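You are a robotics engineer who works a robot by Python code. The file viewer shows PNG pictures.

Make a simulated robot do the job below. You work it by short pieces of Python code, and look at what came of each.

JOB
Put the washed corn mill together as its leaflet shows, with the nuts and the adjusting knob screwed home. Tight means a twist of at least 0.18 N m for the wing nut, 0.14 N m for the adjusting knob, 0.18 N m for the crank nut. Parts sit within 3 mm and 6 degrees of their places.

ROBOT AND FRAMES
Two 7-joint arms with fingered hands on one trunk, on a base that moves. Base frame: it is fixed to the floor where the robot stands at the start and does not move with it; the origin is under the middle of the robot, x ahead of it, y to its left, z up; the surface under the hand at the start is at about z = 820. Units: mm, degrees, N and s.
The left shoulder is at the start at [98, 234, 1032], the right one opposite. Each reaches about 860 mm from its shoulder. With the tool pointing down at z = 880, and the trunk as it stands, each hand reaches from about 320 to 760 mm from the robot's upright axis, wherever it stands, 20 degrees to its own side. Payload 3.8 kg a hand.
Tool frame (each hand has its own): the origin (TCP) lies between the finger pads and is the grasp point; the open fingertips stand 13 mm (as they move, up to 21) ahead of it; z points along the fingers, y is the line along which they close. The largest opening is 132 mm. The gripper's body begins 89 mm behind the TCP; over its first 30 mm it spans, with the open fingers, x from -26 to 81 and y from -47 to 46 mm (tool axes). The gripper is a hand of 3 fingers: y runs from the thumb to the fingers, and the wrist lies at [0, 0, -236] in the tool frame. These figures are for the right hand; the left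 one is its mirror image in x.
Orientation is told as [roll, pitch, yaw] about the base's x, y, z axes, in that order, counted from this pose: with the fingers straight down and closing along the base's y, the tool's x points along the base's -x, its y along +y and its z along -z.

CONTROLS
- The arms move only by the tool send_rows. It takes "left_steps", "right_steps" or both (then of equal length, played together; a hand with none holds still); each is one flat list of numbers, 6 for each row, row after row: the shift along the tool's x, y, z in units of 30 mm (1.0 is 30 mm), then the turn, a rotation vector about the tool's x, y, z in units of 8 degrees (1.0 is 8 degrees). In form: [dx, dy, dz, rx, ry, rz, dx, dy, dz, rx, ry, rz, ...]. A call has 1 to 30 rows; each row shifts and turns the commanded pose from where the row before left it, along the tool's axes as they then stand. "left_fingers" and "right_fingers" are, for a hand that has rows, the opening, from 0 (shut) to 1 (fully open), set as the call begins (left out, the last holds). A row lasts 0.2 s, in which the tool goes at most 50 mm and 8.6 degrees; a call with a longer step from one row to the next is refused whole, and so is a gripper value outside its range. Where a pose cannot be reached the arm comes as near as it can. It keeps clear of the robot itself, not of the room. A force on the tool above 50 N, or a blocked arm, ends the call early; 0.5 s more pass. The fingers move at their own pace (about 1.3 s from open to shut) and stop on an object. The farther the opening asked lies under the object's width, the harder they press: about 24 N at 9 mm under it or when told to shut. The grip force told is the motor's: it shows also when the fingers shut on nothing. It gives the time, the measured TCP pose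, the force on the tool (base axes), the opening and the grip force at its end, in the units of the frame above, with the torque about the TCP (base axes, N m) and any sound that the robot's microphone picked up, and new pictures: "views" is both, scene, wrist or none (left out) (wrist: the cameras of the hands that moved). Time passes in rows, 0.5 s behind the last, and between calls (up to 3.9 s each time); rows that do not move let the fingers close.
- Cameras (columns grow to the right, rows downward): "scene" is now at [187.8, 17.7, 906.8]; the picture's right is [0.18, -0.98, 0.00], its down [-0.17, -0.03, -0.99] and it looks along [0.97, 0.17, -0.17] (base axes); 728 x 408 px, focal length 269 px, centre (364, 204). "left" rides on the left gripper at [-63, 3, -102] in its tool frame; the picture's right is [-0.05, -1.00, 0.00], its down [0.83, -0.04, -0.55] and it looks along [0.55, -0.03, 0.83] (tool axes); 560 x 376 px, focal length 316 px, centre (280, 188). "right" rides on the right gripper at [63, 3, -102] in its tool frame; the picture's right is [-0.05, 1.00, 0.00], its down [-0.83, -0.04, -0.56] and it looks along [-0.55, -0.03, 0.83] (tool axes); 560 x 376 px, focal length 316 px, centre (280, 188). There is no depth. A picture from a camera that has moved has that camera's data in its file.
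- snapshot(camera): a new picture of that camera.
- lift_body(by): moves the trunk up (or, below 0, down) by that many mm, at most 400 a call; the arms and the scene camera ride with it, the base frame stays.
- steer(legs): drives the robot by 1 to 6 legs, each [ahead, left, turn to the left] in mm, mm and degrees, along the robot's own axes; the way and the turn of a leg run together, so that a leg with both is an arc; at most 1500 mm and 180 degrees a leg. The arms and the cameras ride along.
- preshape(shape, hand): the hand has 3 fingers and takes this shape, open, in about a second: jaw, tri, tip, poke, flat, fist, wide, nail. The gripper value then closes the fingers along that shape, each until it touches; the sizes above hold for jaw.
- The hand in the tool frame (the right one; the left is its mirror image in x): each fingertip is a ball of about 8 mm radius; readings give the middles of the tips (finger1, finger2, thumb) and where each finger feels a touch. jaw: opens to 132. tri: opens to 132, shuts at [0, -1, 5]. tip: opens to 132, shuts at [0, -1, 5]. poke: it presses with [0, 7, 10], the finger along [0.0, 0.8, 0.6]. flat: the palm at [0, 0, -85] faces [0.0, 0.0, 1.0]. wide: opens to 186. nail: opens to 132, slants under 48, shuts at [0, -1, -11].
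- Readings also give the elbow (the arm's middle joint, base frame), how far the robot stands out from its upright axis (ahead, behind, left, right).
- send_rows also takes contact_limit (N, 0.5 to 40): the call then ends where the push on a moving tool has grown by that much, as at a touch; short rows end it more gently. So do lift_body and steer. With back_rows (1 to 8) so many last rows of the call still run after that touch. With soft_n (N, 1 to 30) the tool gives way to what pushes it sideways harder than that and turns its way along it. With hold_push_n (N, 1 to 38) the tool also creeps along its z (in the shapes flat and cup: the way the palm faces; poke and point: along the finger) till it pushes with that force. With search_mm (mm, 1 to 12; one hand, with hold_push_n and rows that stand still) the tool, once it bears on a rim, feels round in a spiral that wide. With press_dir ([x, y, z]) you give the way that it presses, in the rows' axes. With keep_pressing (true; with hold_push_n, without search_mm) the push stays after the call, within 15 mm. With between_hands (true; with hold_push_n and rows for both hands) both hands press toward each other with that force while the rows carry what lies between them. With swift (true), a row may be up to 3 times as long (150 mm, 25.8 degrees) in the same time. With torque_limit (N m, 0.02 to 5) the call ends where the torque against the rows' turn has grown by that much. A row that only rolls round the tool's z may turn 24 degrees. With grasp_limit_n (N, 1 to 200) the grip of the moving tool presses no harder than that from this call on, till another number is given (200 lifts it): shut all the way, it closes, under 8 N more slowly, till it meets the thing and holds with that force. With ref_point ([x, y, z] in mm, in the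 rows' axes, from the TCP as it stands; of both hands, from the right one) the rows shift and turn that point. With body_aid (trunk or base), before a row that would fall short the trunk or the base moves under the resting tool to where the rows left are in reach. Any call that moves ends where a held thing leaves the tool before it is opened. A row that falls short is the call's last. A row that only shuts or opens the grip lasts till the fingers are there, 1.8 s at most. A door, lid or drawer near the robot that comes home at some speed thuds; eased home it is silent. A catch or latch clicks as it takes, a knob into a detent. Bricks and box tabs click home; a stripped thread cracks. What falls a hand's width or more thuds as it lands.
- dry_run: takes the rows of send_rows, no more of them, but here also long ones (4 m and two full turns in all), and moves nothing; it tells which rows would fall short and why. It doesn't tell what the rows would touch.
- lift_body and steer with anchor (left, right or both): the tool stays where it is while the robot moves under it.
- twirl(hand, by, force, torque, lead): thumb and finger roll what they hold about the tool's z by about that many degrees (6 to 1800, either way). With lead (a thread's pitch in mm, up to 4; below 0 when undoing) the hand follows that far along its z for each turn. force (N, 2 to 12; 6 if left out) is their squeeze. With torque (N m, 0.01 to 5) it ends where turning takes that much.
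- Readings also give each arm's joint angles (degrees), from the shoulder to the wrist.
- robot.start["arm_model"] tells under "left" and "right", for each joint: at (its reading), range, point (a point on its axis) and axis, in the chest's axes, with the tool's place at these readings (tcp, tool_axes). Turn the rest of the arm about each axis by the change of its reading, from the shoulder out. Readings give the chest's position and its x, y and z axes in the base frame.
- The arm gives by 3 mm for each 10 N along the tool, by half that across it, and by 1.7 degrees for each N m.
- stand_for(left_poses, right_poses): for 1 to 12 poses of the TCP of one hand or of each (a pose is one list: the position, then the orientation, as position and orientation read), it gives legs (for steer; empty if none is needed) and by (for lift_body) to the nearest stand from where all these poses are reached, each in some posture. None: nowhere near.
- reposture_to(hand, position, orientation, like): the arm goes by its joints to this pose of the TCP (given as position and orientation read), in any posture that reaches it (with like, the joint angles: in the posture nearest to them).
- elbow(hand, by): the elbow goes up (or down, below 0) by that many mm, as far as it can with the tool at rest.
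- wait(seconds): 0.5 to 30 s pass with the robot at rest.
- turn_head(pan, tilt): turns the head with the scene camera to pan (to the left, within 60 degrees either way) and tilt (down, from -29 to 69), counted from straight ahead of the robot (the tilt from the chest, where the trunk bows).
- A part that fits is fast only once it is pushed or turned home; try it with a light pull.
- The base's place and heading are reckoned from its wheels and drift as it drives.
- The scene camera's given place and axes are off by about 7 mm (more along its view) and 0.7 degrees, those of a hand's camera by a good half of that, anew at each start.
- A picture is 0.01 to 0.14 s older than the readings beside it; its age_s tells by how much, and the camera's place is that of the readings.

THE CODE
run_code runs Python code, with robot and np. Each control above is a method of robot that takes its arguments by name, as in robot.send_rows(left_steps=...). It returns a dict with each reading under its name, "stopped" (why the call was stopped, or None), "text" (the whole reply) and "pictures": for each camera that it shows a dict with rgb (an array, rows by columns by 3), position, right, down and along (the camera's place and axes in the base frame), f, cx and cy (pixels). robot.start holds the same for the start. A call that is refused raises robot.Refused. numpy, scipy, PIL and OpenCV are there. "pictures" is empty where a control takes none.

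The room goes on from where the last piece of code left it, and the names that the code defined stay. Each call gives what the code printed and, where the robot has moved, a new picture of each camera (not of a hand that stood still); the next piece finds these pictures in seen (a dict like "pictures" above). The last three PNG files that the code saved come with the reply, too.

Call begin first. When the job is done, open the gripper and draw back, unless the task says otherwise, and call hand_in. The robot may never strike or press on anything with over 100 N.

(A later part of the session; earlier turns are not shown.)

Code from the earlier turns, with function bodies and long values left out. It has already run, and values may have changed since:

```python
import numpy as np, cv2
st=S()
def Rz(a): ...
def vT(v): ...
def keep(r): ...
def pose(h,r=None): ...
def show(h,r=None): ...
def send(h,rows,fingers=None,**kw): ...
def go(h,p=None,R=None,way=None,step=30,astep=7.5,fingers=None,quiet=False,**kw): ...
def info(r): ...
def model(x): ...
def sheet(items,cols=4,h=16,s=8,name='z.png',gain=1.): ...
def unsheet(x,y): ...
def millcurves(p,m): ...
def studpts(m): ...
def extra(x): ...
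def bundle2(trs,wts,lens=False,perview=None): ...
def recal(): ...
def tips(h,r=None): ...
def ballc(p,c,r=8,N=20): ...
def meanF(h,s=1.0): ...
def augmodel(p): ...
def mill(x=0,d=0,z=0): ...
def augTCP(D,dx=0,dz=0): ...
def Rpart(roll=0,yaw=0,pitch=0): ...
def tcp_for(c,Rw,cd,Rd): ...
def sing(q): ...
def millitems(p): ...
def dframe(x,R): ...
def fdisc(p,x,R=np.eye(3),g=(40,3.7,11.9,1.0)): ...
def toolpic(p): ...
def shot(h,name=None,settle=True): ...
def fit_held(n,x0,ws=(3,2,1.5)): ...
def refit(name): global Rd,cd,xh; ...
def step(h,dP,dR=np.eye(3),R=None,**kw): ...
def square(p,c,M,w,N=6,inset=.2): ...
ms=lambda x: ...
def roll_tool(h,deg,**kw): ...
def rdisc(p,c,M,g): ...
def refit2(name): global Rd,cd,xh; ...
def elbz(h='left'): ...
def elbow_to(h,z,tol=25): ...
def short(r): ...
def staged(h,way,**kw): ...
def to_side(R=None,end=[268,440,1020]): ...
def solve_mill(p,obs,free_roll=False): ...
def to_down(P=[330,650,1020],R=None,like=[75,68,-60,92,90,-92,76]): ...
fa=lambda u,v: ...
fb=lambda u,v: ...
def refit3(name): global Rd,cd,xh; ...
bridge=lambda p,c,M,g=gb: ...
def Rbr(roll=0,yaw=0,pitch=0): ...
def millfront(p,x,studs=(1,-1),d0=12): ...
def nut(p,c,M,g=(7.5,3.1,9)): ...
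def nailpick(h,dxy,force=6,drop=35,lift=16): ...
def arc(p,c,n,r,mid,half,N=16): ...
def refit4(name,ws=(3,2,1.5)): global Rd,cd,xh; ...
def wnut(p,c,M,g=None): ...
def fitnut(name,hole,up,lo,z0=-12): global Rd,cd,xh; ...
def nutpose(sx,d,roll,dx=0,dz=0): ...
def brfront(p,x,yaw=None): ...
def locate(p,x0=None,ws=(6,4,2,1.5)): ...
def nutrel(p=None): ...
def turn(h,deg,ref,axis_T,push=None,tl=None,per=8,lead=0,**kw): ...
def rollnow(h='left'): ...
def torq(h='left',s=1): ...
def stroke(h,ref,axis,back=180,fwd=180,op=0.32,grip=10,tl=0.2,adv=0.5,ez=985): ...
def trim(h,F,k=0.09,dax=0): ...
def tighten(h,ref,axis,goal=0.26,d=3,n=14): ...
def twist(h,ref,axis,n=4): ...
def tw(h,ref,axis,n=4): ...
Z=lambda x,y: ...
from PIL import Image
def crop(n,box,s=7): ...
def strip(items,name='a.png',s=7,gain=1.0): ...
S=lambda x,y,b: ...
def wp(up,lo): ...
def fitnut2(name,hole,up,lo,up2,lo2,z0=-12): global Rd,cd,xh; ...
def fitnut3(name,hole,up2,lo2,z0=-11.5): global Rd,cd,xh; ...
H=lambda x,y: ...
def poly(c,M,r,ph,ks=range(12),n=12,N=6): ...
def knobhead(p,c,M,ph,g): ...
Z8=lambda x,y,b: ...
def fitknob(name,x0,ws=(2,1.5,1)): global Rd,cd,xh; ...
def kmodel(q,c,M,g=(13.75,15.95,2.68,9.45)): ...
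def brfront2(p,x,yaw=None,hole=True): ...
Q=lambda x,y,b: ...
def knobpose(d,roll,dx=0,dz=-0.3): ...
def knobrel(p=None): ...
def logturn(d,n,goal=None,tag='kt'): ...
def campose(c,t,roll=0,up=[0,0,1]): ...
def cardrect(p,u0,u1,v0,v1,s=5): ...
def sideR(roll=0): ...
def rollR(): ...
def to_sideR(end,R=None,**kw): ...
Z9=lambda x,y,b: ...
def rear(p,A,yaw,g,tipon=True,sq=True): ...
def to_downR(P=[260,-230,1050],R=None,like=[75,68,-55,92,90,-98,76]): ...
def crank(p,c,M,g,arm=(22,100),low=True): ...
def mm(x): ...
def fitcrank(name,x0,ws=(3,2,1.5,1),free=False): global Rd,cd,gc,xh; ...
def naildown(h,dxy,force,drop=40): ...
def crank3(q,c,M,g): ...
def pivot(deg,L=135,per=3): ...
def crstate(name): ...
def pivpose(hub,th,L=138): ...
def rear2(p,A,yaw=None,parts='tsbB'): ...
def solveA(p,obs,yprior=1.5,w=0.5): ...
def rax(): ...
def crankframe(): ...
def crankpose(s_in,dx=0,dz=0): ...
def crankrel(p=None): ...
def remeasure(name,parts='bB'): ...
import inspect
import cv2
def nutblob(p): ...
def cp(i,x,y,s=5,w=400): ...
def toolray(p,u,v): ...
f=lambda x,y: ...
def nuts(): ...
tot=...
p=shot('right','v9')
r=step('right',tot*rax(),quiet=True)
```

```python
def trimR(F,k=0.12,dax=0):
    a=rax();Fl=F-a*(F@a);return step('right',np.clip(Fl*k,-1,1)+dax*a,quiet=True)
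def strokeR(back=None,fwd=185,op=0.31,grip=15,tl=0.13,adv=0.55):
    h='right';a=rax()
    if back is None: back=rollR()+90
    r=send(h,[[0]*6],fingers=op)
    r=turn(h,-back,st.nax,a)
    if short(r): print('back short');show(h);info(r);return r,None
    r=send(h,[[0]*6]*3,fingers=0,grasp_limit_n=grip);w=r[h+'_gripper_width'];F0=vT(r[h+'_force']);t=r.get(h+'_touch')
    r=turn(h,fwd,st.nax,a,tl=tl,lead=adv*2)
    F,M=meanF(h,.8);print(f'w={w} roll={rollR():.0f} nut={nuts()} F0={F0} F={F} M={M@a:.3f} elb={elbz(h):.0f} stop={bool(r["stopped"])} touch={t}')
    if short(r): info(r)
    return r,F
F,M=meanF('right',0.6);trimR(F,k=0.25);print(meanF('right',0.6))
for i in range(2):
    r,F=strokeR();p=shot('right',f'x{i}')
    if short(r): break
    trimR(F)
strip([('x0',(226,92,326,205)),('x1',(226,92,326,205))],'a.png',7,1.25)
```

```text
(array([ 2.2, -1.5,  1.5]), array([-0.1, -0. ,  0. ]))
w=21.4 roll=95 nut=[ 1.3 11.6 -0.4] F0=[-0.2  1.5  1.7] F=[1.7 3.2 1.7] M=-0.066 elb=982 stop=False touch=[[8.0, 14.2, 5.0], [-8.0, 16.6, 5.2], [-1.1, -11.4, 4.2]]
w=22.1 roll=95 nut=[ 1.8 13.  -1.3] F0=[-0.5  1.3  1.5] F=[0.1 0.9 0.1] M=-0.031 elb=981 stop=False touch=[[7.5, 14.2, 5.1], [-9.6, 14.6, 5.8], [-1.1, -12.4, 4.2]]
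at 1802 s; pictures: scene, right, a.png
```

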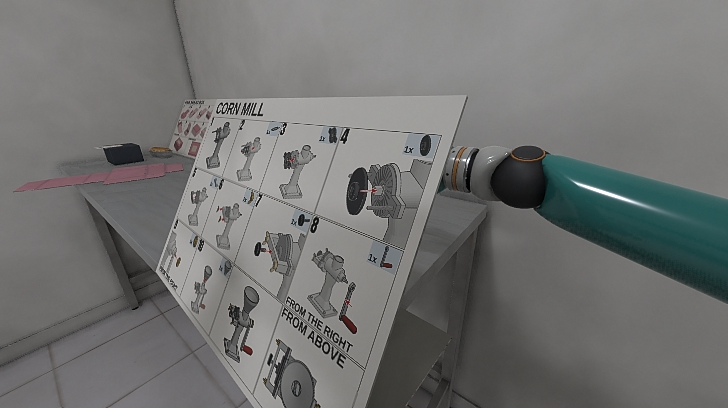

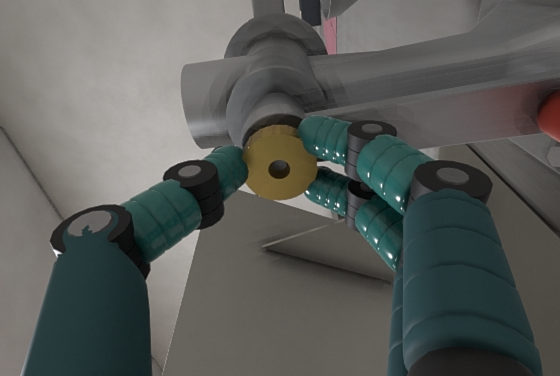

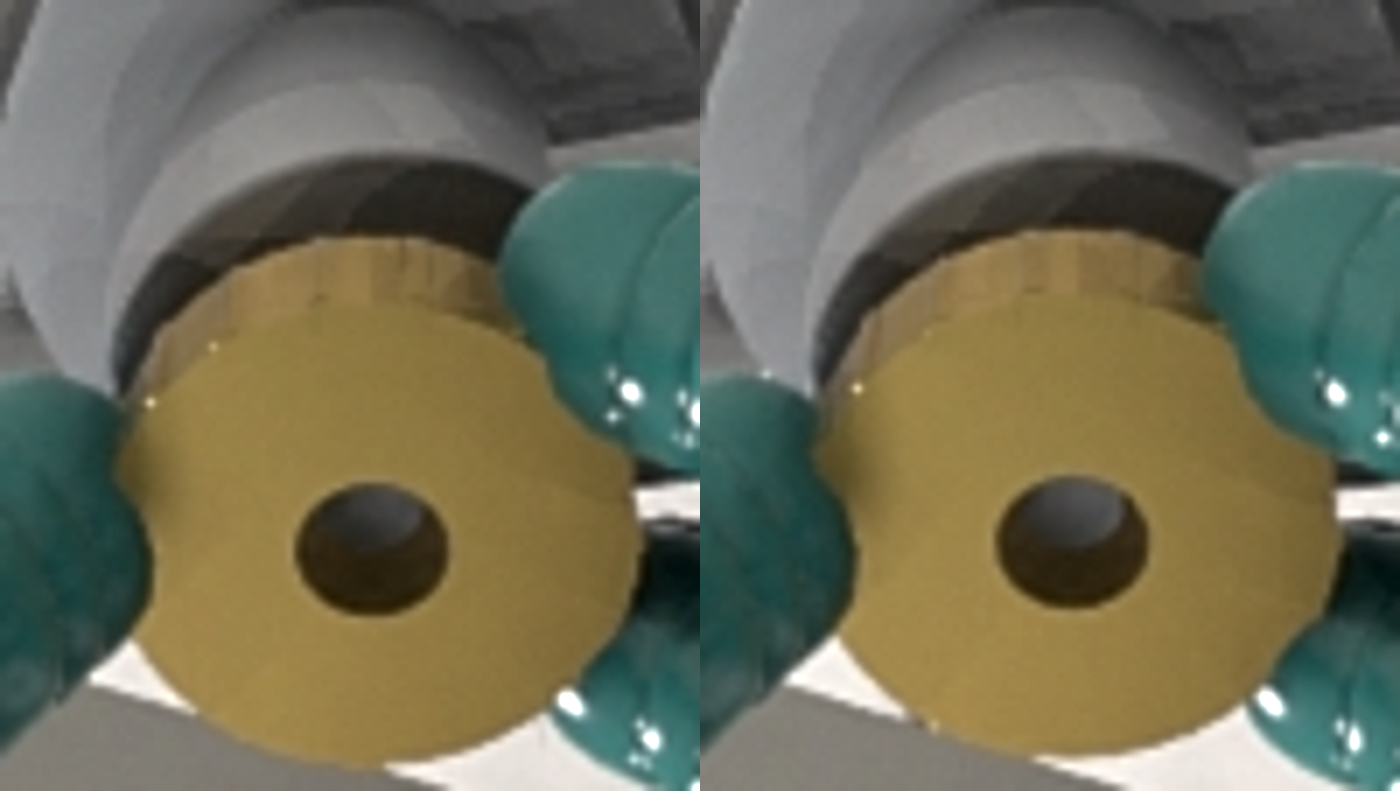

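```python
names=[]
for i in range(2,5):
    r,F=strokeR(adv=0.5);p=shot('right',f'x{i}');names.append(f'x{i}')
    if short(r): break
    trimR(F)
strip([(n,(226,92,326,205)) for n in names],'a.png',5,1.25)
```

```text
w=21.6 roll=95 nut=[ 2.  12.  -0.5] F0=[-0.7  0.9  1.2] F=[0.7 2.5 1. ] M=-0.016 elb=976 stop=False touch=[[7.9, 13.5, 4.9], [-7.6, 14.7, 5.2], [-1.1, -12.2, 3.3]]
w=21.5 roll=95 nut=[ 1.3 12.2 -0.8] F0=[-1.   1.3  1. ] F=[ 0.7 -0.1 -2.2] M=0.004 elb=980 stop=False touch=[[9.1, 12.4, 5.0], [-8.5, 14.4, 4.2], [-1.6, -11.9, 4.5]]
w=22.6 roll=95 nut=[ 2.2 12.2 -2.2] F0=[0.2 0.9 1.7] F=[ 1.7  2.2 -0.2] M=-0.038 elb=973 stop=False touch=[[9.3, 13.8, 5.4], [-9.0, 14.4, 5.0], [-2.3, -11.9, 2.9]]
at 1847 s; pictures: scene, a.png
```

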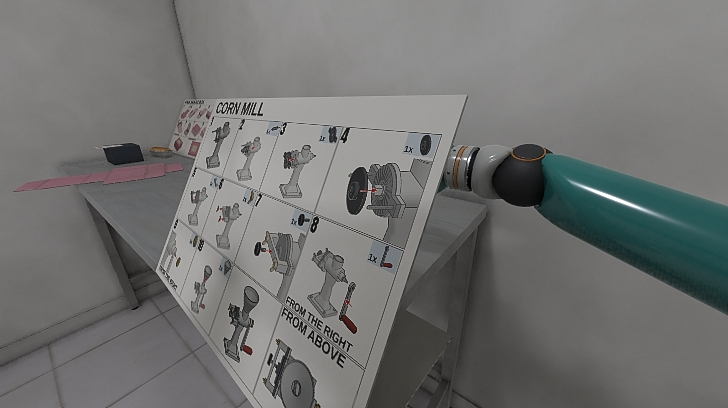

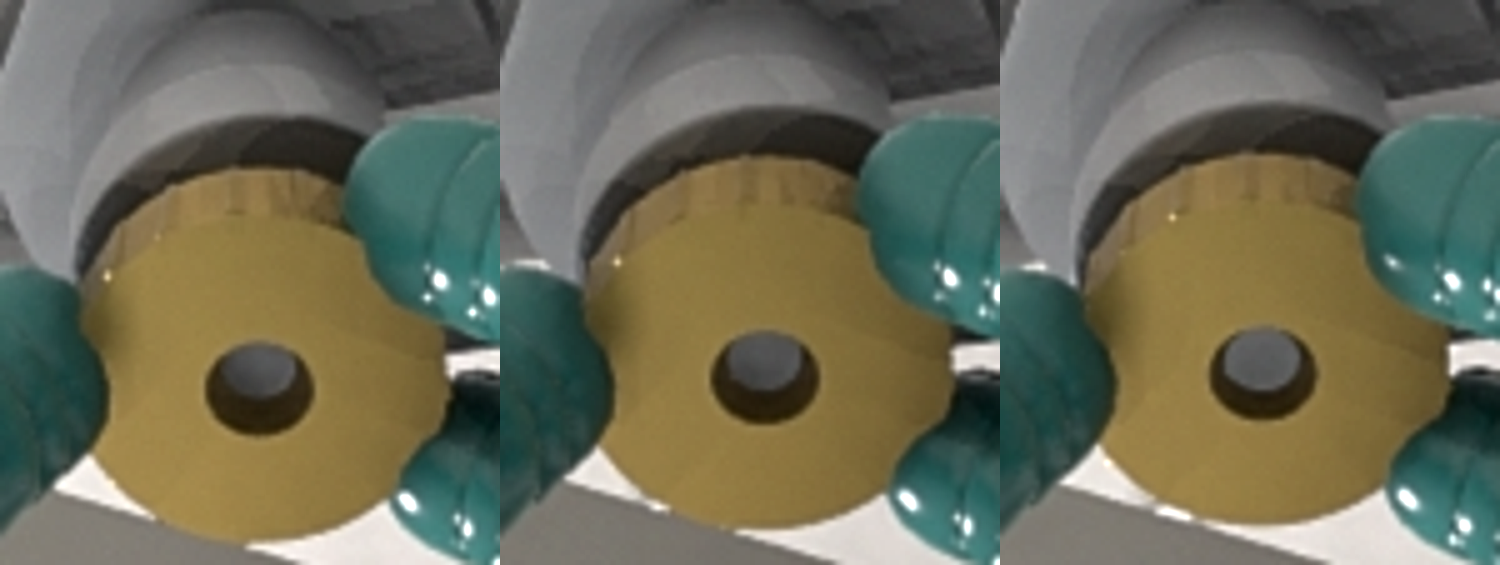

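```python
r=send('right',[[0]*6],fingers=0.31);r=step('right',0.9*rax(),quiet=True)
names=[]
for i in range(5,7):
    r,F=strokeR(adv=0.55);p=shot('right',f'x{i}');names.append(f'x{i}')
    if short(r): break
    trimR(F)
strip([(n,(226,92,326,205)) for n in names],'a.png',6,1.25)
Image.fromarray(p['rgb']).resize((1120,752),Image.LANCZOS).save('b.png')
```

```text
w=21.8 roll=95 nut=[ 1.9 13.2 -1.4] F0=[-1.2  2.1  2.5] F=[-0.6  3.3  0.4] M=-0.029 elb=970 stop=False touch=[[8.4, 14.0, 4.6], [-10.2, 15.0, 4.9], [-1.4, -12.4, 4.0]]
w=19.9 roll=95 nut=[ 1.4 14.  -1.7] F0=[ 0.5 -0.1  3.5] F=[ 0.6 -0.5  0.1] M=-0.069 elb=974 stop=False touch=[[9.6, 13.7, 4.8], [-10.5, 14.0, 6.1], [-2.3, -11.7, 4.2]]
at 1878 s; pictures: scene, a.png, b.png
```

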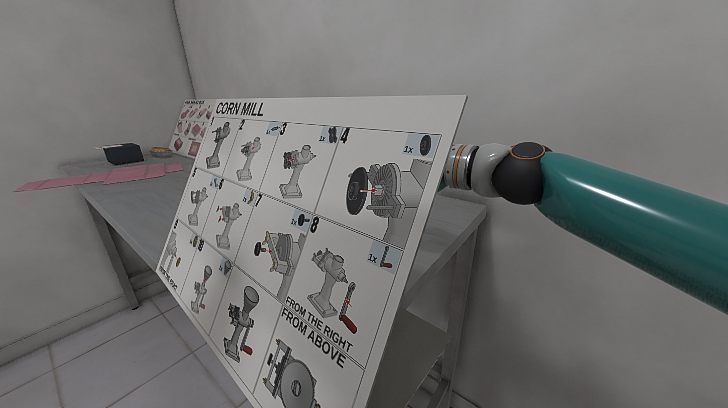

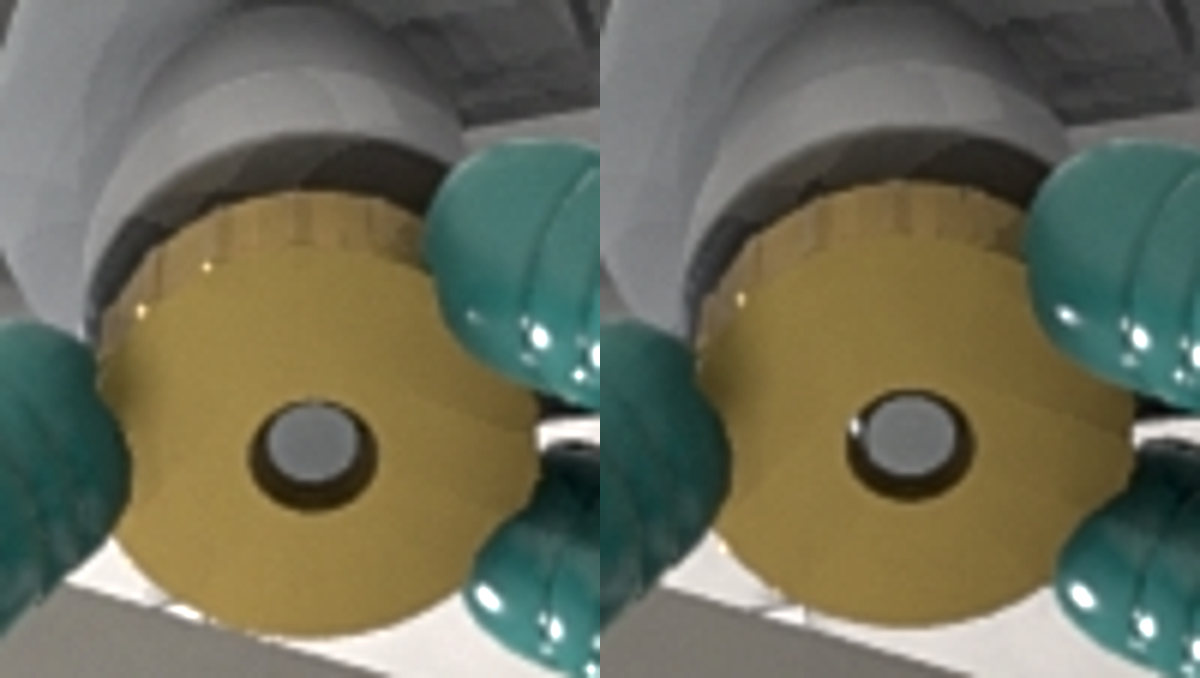

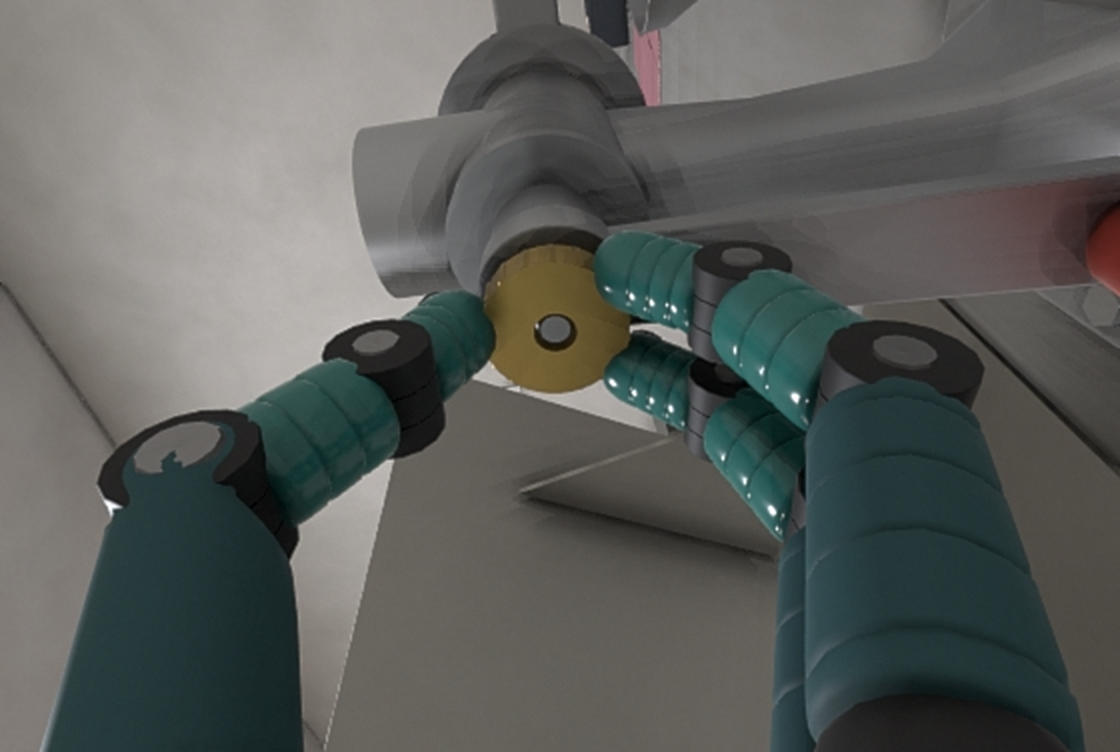

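```python
r=send('right',[[0]*6],fingers=0.31);r=step('right',1.2*rax(),quiet=True);print(meanF('right',0.5),st.last.get('right_touch'))
r,F=strokeR(adv=0.3,grip=18,tl=0.13);p=shot('right','x7')
print(tw('right',st.nax,rax()))
strip([(n,(226,92,326,205)) for n in ['x6','x7']],'a.png',6,1.25)
```

```text
(array([ 0.6, -0.5,  0.7]), array([ 0., -0.,  0.])) None
w=21.8 roll=-34 nut=[ 2.2 14.2  1.6] F0=[-1.   1.1  0.6] F=[0.3 1.  0.4] M=0.016 elb=948 stop=True touch=[[9.7, 13.3, 4.8], [-9.6, 15.1, 5.1], [-1.5, -11.6, 4.4]]
  > right joints allow a turn about the tool's z of: [220.0, -160.0]
  > stopped in row 8 (right hand): the torque grew by the amount asked; the commanded pose is now the measured one
(0.015516592742466317, '0.018 0.005 0.004 0.035', array([-0.3, -0.2, -0.1]))
at 1894 s; pictures: scene, right, a.png
```

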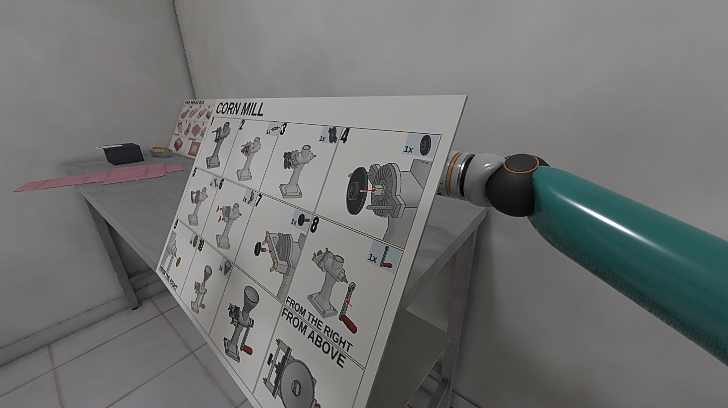

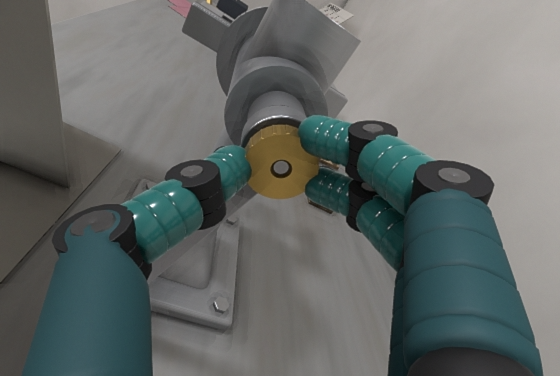

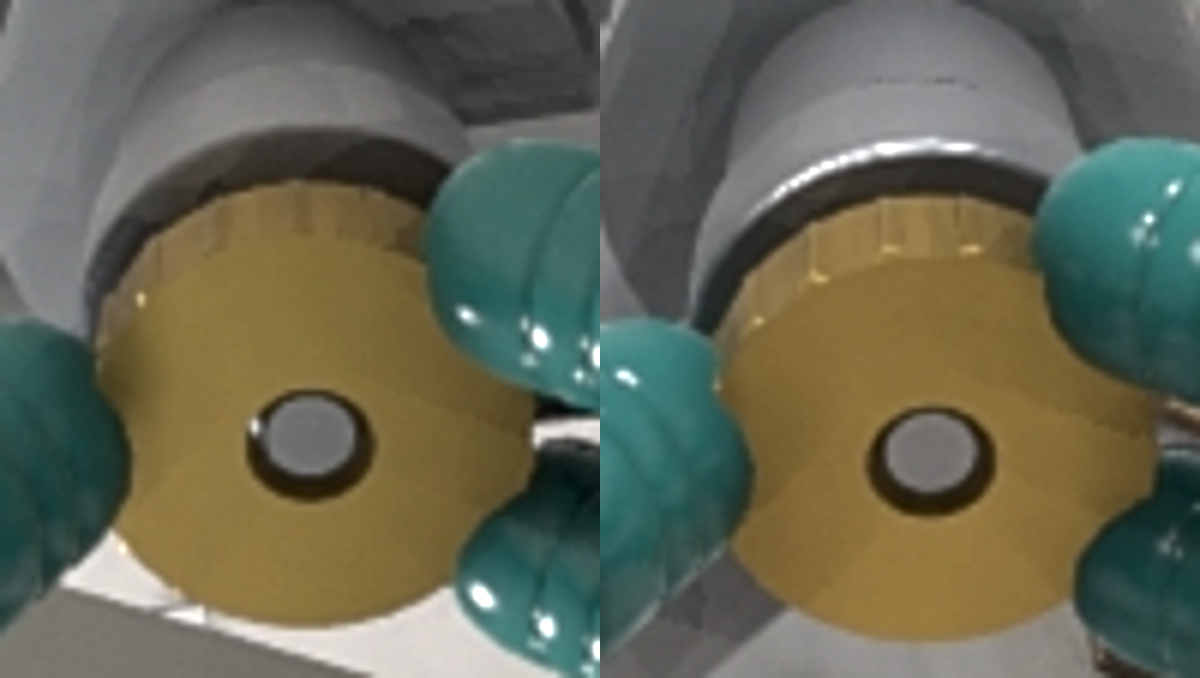

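```python
r=send('right',[[0]*6]*3,fingers=0,grasp_limit_n=200);show('right')
print(rollR(),tw('right',st.nax,rax(),3))
names=[]
for i in range(4):
    r=turn('right',6,st.nax,rax(),per=3);t=tw('right',st.nax,rax(),3);print(round(rollR(),1),t)
    p=shot('right',f'y{i}',settle=False);names.append(f'y{i}')
    if t[0]>0.24: break
strip([(n,(226,92,326,205)) for n in names],'a.png',4,1.25)
Image.fromarray(p['rgb']).resize((1120,752),Image.LANCZOS).save('b.png')
```

```text
right t=1894.8 p=[253.1 179.  989.5] z=[-0.005, 1.0, 0.004] y=[0.828, 0.002, 0.561] F=[1.  1.  0.2] M=[-0.02, 0.01, 0.0] w=22.1 g=16.7 elb=[ 122. -323.  948.] q=[42.8, 16.2, -17.9, 73.5, 91.7, -26.8, -6.2] 
    right_touch [[8.0, 14.7, 3.1], [-7.9, 15.9, 4.3], [-1.0, -10.7, 3.8]]
-34.10221394123935 (0.03426474351056372, '0.033 0.047 0.023', array([ 0.5, -0. ,  1. ]))
-28.6 (0.05713313845858517, '0.034 0.087 0.051', array([ -2.8,  -1.4, -16. ]))
-22.5 (0.11397498288250797, '0.105 0.119 0.118', array([ -3.1,  -0. , -10.9]))
-16.8 (0.11609154010281893, '0.121 0.110 0.117', array([-2.9, -0.2, -9.6]))
-10.9 (0.13050079191285605, '0.112 0.148 0.131', array([8.9, 0.4, 7.7]))
at 1906 s; pictures: scene, right, a.png, b.png
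```

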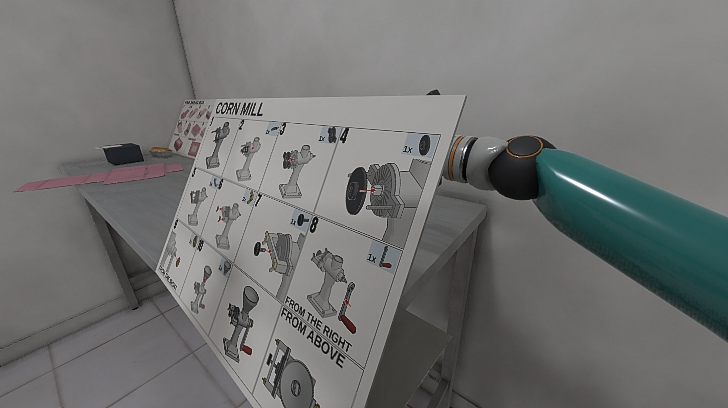

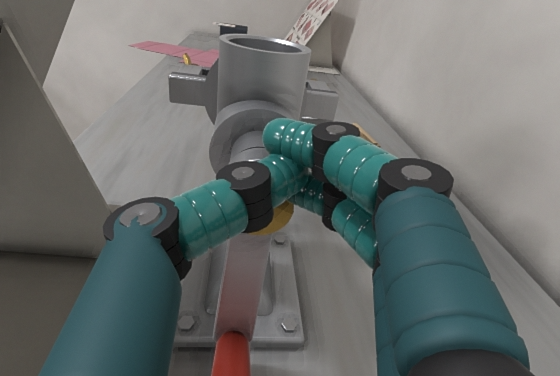

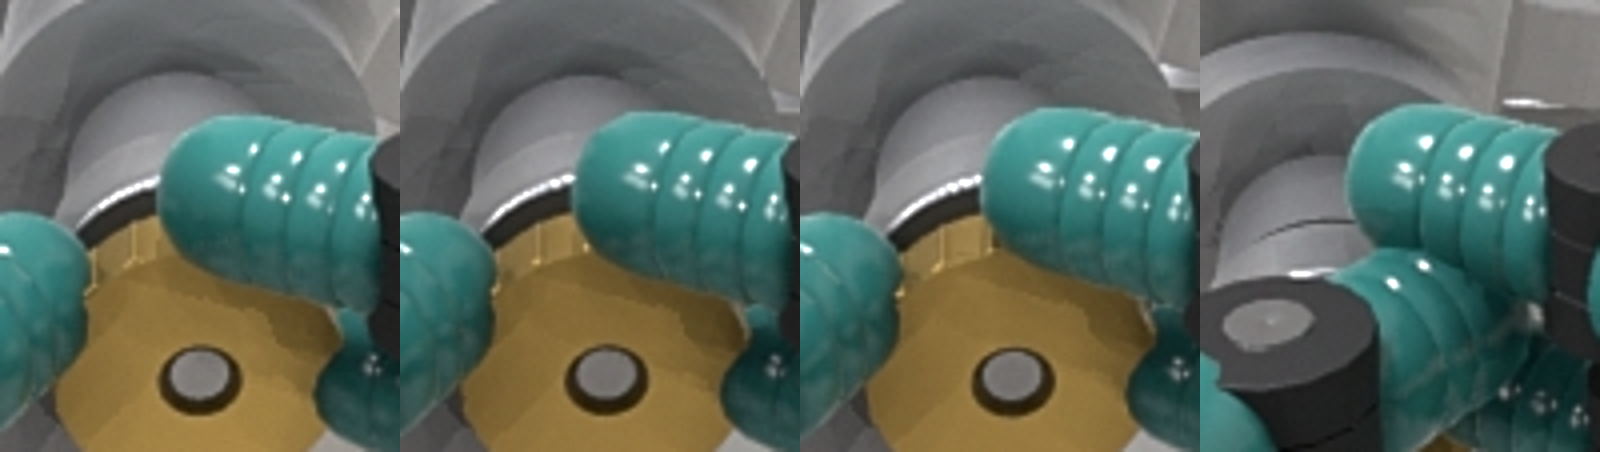

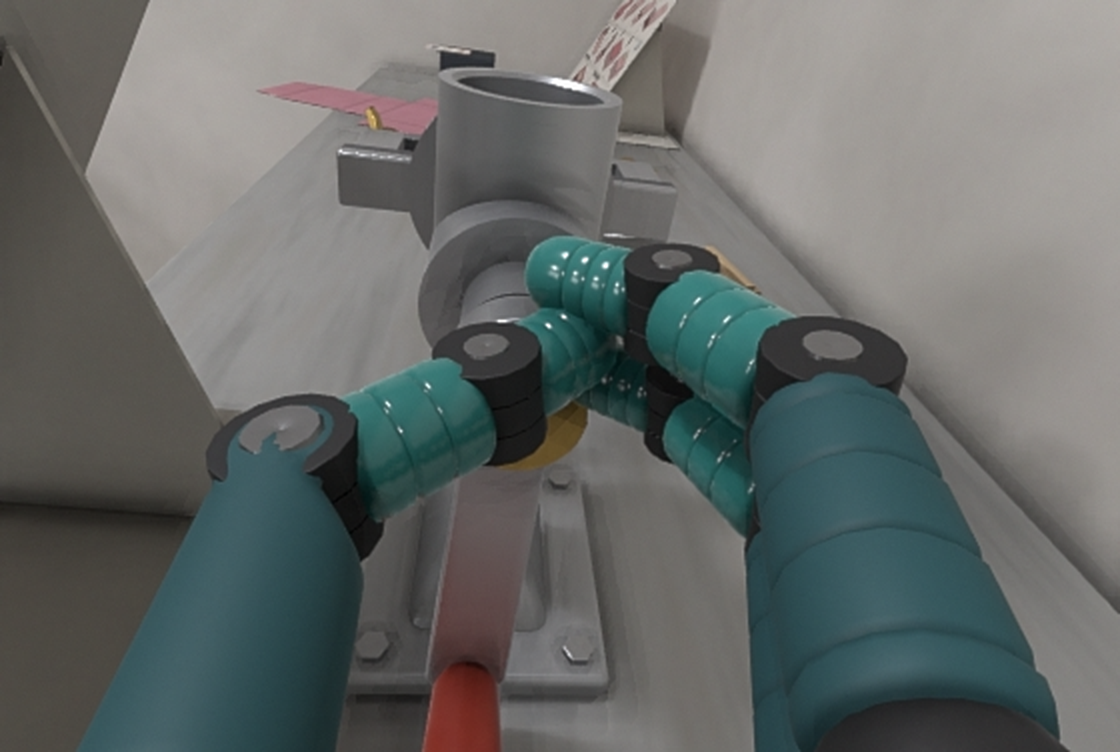

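```python
show('right');print(st.last['right_fingertips'],nuts())
r=step('right',-6*rax(),step=2)
r=send('right',[[0]*6]*2,fingers=0.36);show('right');print(nuts())
p=shot('right','z0');Image.fromarray(p['rgb']).resize((1120,752),Image.LANCZOS).save('b.png')
```

```text
right t=1906.1 p=[ 257.6  179.  1009.7] z=[0.014, 1.0, 0.015] y=[0.982, -0.017, 0.189] F=[8.7 0.1 7.8] M=[0.04, -0.15, -0.04] w=0.0 g=24.1 elb=[ 130. -326.  953.] q=[44.0, 17.7, -18.5, 75.8, 87.6, -25.5, 23.7] 
    right_touch [None, [-12.6, 5.2, 4.2], None]
[[11.6, 4.8, 2.2], [-11.7, 9.7, 4.7], [-1.1, 4.7, -2.3]] [ 7.7 13.9 20.9]
right t=1906.8 p=[ 258.3  178.8 1017.2] z=[0.018, 1.0, 0.025] y=[0.981, -0.023, 0.191] F=[ 2.5 -0.   1.7] M=[0.02, -0.05, 0.01] w=0.0 g=24.0 elb=[ 129. -322.  958.] q=[44.2, 17.6, -18.1, 76.1, 87.5, -25.3, 23.7] STOP stopped in row 2 (right hand): the held thing left the tool; the commanded pose is now the measured one
right t=1908.3 p=[ 258.   179.8 1010.9] z=[0.014, 1.0, 0.015] y=[0.983, -0.017, 0.185] F=[-0.4  0.7  0.6] M=[0.01, 0.03, 0.02] w=46.6 g=0.1 elb=[ 128. -324.  954.] q=[44.0, 17.6, -18.4, 75.8, 87.4, -25.6, 23.7] 
[ 8.1 14.7 22.1]
at 1909 s; pictures: scene, right, b.png
```

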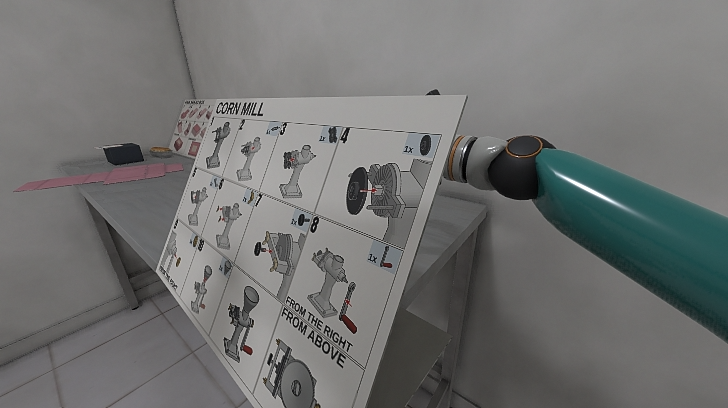

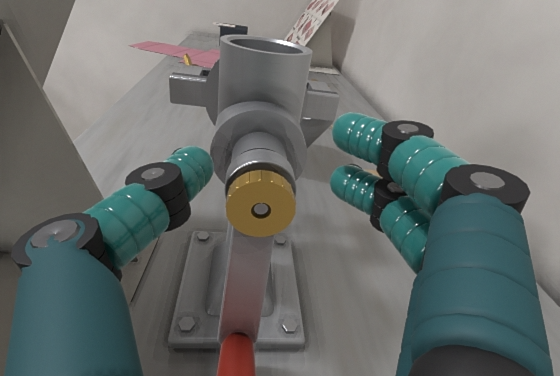

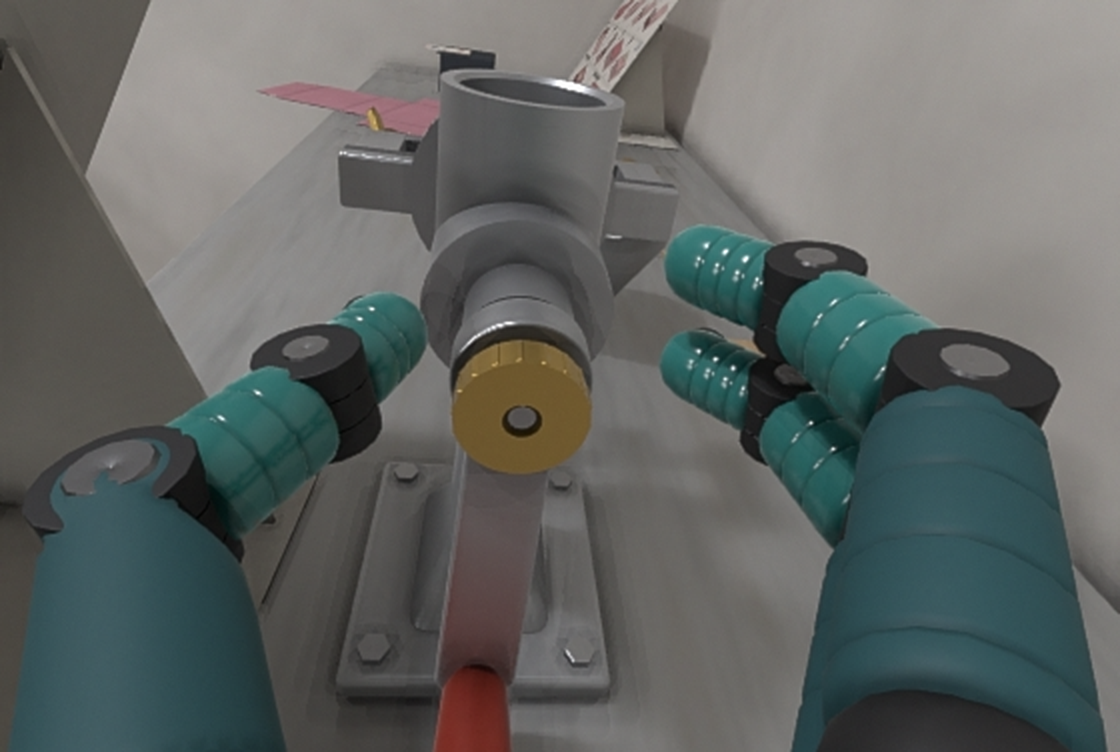

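```python
Rn=Rz(st.ry)@sideR(-20)
def nuttcp(s,R): return st.A+np.array([1.2,0,-0.6])+s*rax()-R@st.nref
r=go('right',way=[(pose('right')[0]-8*rax(),pose('right')[1]),(nuttcp(6,Rn),Rn)],step=4);print(nuts())
p=shot('right','z1');s,c=nutblob(p);strip([('z1',(196,92,366,225))],'a.png',7,1.15)
```

```text
right t=1911.1 p=[252.7 169.2 997.8] z=[-0.037, 0.999, 0.009] y=[0.935, 0.031, 0.353] F=[ 0.4 -0.2  0.4] M=[0.01, 0.03, -0.01] w=46.6 g=0.1 elb=[ 126. -330.  950.] q=[42.5, 17.3, -16.7, 75.0, 93.2, -29.8, 6.7] 
[1.3 4.5 9.4]
at 1912 s; pictures: scene, right, a.png
```

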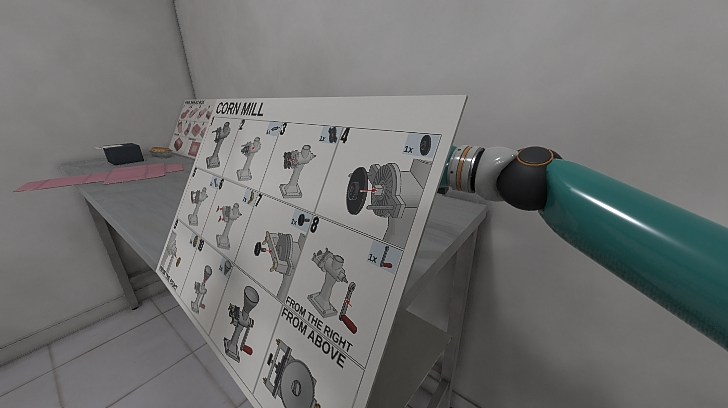

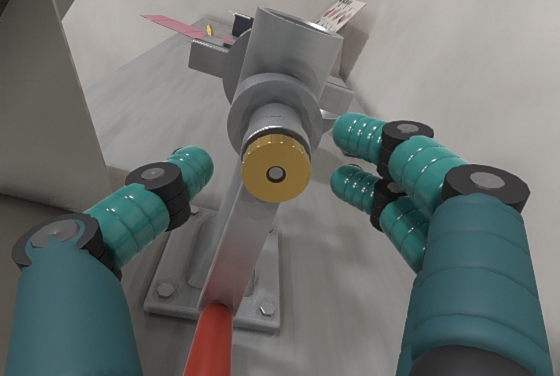

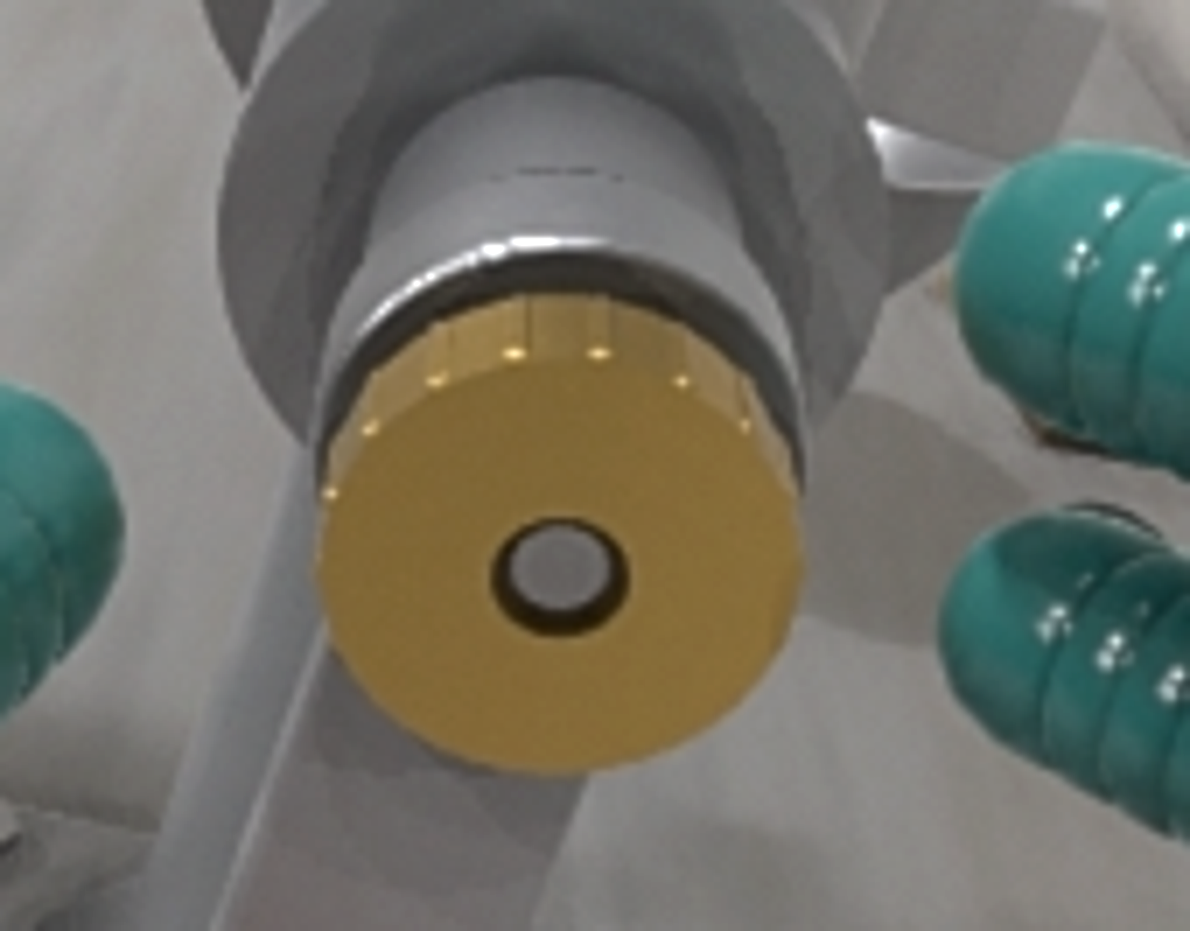

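```python
print(st.last['text'])
r=keep(robot.wait(seconds=2));print(nuts())
r=go('right',nuttcp(6,Rn),Rn,step=3);print(nuts());print(r['text'])
r=keep(robot.wait(seconds=2));print(nuts())
```

```text
clock: 1911.6
left_position: [382.8, 527.0, 1073.9]
left_orientation: [1.0, -0.8, -84.6]
left_force: [0.8, 0.2, -0.2]
left_mean force: [0.01, 0.0, 0.57]
left_ft_torque: [0.0, -0.02, 0.0]
left_gripper_width: 35.9
left_grip_force: 0.1
left_shape: jaw
left_fingertips: [[-11.1, 25.6, 4.5], [12.2, 25.9, 5.5], [0.5, -26.4, 4.4]]
left_joint angles: [75.4, 86.9, -48.7, 118.1, 104.6, -98.7, 89.2]
left_elbow: [318.6, 820.6, 1252.8]
right_position: [451.6, 103.8, 997.3]
right_orientation: [91.5, 69.3, -70.0]
right_force: [-0.3, -0.5, -0.8]
right_mean force: [0.17, 0.2, 0.24]
right_ft_torque: [-0.02, 0.01, -0.01]
right_gripper_width: 46.6
right_grip_force: 0.1
right_shape: jaw
right_fingertips: [[11.8, 32.5, 6.4], [-11.8, 32.1, 5.8], [-0.3, -33.7, 3.4]]
right_joint angles: [42.5, 17.3, -16.7, 75.0, 93.2, -29.8, 6.7]
right_elbow: [-62.7, 83.1, 950.0]
trunk travel left (down, up): [-484.0, -2.0]
robot x, y, heading: [-97.0, 460.2, -32.1]
stands out: [696.0, 280.0, 593.0, 371.0]
chest position: [-113.8, 470.8, 1185.1]
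chest axes: [[0.8416, -0.5288, -0.1096], [0.532, 0.8467, 0.0], [0.0928, -0.0583, 0.994]]
head pan, tilt: [-0.1, 21.9]
[1.2 4.1 8.9]
right t=1914.8 p=[250.6 170.8 987.6] z=[-0.045, 0.999, -0.002] y=[0.939, 0.043, 0.34] F=[-0.9 -0.3  0.5] M=[0.04, -0.01, -0.01] w=46.6 g=0.0 elb=[ 126. -324.  950.] q=[42.5, 16.7, -16.3, 73.3, 94.3, -30.8, 5.3] 
[-0.8  6.1 -1. ]
clock: 1914.8
left_position: [382.8, 527.0, 1073.9]
left_orientation: [1.0, -0.8, -84.6]
left_force: [0.1, 0.2, 0.5]
left_ft_torque: [-0.01, 0.0, -0.01]
left_gripper_width: 35.9
left_grip_force: 0.1
left_shape: jaw
left_fingertips: [[-11.1, 25.6, 4.5], [12.2, 25.9, 5.5], [0.5, -26.4, 4.4]]
left_joint angles: [75.4, 86.9, -48.7, 118.1, 104.6, -98.7, 89.2]
left_elbow: [318.6, 820.6, 1252.8]
right_position: [452.9, 106.2, 987.6]
right_orientation: [89.6, 70.1, -71.3]
right_force: [-0.6, 0.8, 0.5]
right_ft_torque: [0.0, -0.04, -0.01]
right_gripper_width: 46.6
right_grip_force: 0.0
right_shape: jaw
right_fingertips: [[11.8, 32.5, 6.4], [-11.8, 32.1, 5.8], [-0.3, -33.7, 3.4]]
right_joint angles: [42.5, 16.7, -16.3, 73.3, 94.3, -30.8, 5.3]
right_elbow: [-57.2, 85.4, 950.2]
right joints allow a turn about the tool's z of: [210.0, -170.0]
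trunk travel left (down, up): [-484.0, -2.0]
robot x, y, heading: [-97.0, 460.2, -32.1]
stands out: [697.0, 280.0, 593.0, 367.0]
chest position: [-113.8, 470.8, 1185.1]
chest axes: [[0.8416, -0.5288, -0.1096], [0.532, 0.8467, 0.0], [0.0928, -0.0583, 0.994]]
head pan, tilt: [-0.1, 21.9]
[-0.8  6.1 -1.1]
at 1917 s; pictures: scene, right
```

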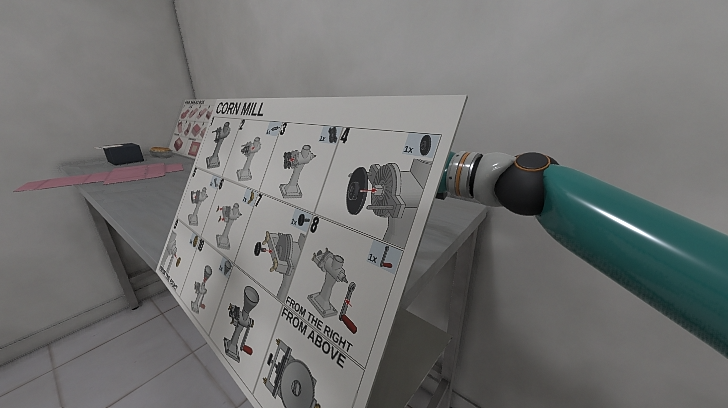

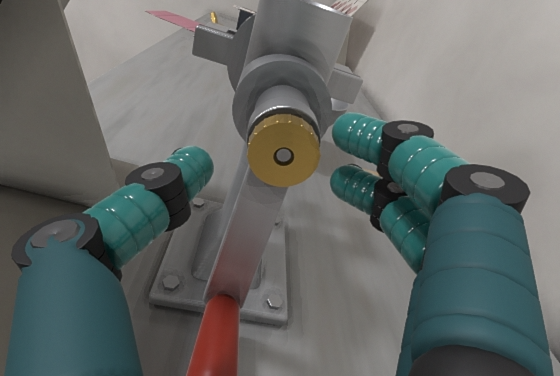

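```python
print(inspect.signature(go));
for i in range(6):
    r=turn('right',6,st.nax,rax(),per=3);keep(robot.wait(seconds=0.5));print(round(rollR(),1),nuts(),pose('right')[1][:,2].round(3).tolist(),st.last['right_joint angles'])
```

```text
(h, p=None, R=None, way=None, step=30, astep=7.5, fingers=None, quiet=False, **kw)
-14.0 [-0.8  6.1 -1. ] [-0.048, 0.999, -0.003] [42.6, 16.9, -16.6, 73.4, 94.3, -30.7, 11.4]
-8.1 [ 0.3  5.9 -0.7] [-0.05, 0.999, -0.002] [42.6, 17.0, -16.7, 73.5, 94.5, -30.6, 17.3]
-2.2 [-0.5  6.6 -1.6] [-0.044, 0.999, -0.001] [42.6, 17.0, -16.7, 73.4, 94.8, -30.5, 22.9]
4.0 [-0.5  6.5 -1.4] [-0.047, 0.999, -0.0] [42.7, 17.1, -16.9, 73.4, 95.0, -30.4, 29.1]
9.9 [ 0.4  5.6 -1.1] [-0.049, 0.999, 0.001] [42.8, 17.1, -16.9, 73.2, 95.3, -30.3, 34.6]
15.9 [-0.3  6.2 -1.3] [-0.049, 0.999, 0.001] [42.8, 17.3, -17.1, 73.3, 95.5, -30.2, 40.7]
at 1924 s; pictures: scene, right
```

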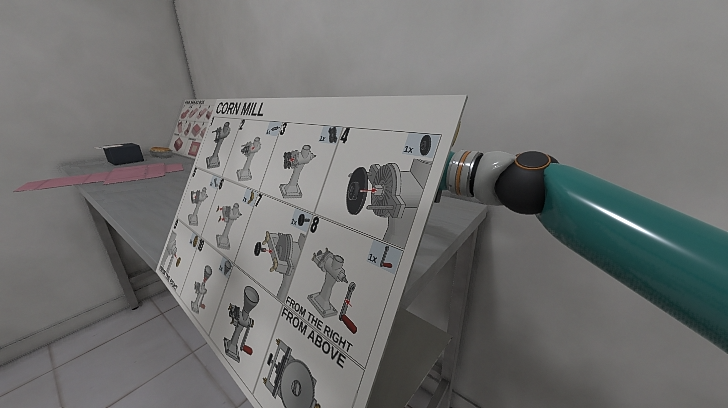

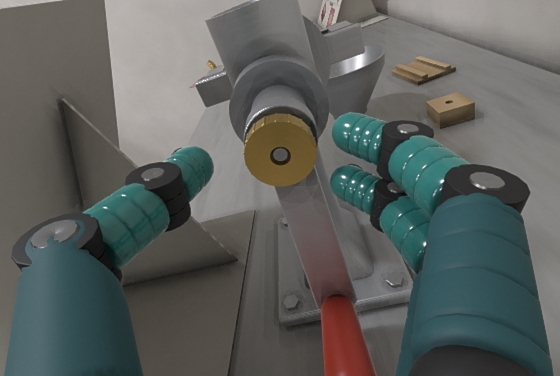

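```python
def nutrel(name,z):
    p=st.pics[name];a=p['rgb'].astype(float)
    s,c=nutblob(p);x,y=int(c[0]),int(c[1]);sub=a[y-16:y+20,x-16:x+16]
    m=~((sub[...,0]-sub[...,2]>40)&(sub[...,0]>85));n,l,ss,cc=cv2.connectedComponentsWithStats(m.astype(np.uint8));i=l[18,16] if l[18,16]>0 else 1+np.argmax(ss[1:,4])
    u=cc[i]+[x-16,y-16];o,d=toolray(p,*u);return u,o+d*(z-o[2])/d[2]
r=go('right',nuttcp(10,Rz(st.ry)@sideR(0)),Rz(st.ry)@sideR(0),step=2,quiet=True);print(nuts())
r=step('right',(14.7-nuts()[1])*rax(),step=1.5,quiet=True);print(nuts(),meanF('right',0.5),st.last.get('right_touch'))
p=shot('right','z2');print(nutrel('z2',2.5))
strip([('z2',(196,92,366,225))],'a.png',7,1.15)
```

```text
[ 0.6  9.1 -1.8]
[ 2.8 15.7  0.1] (array([ 0.5, -0. , -0.1]), array([ 0., -0.,  0.])) None
(array([277.3, 169.2]), array([-0. ,  2.7,  2.5]))
at 1927 s; pictures: scene, right, a.png
```

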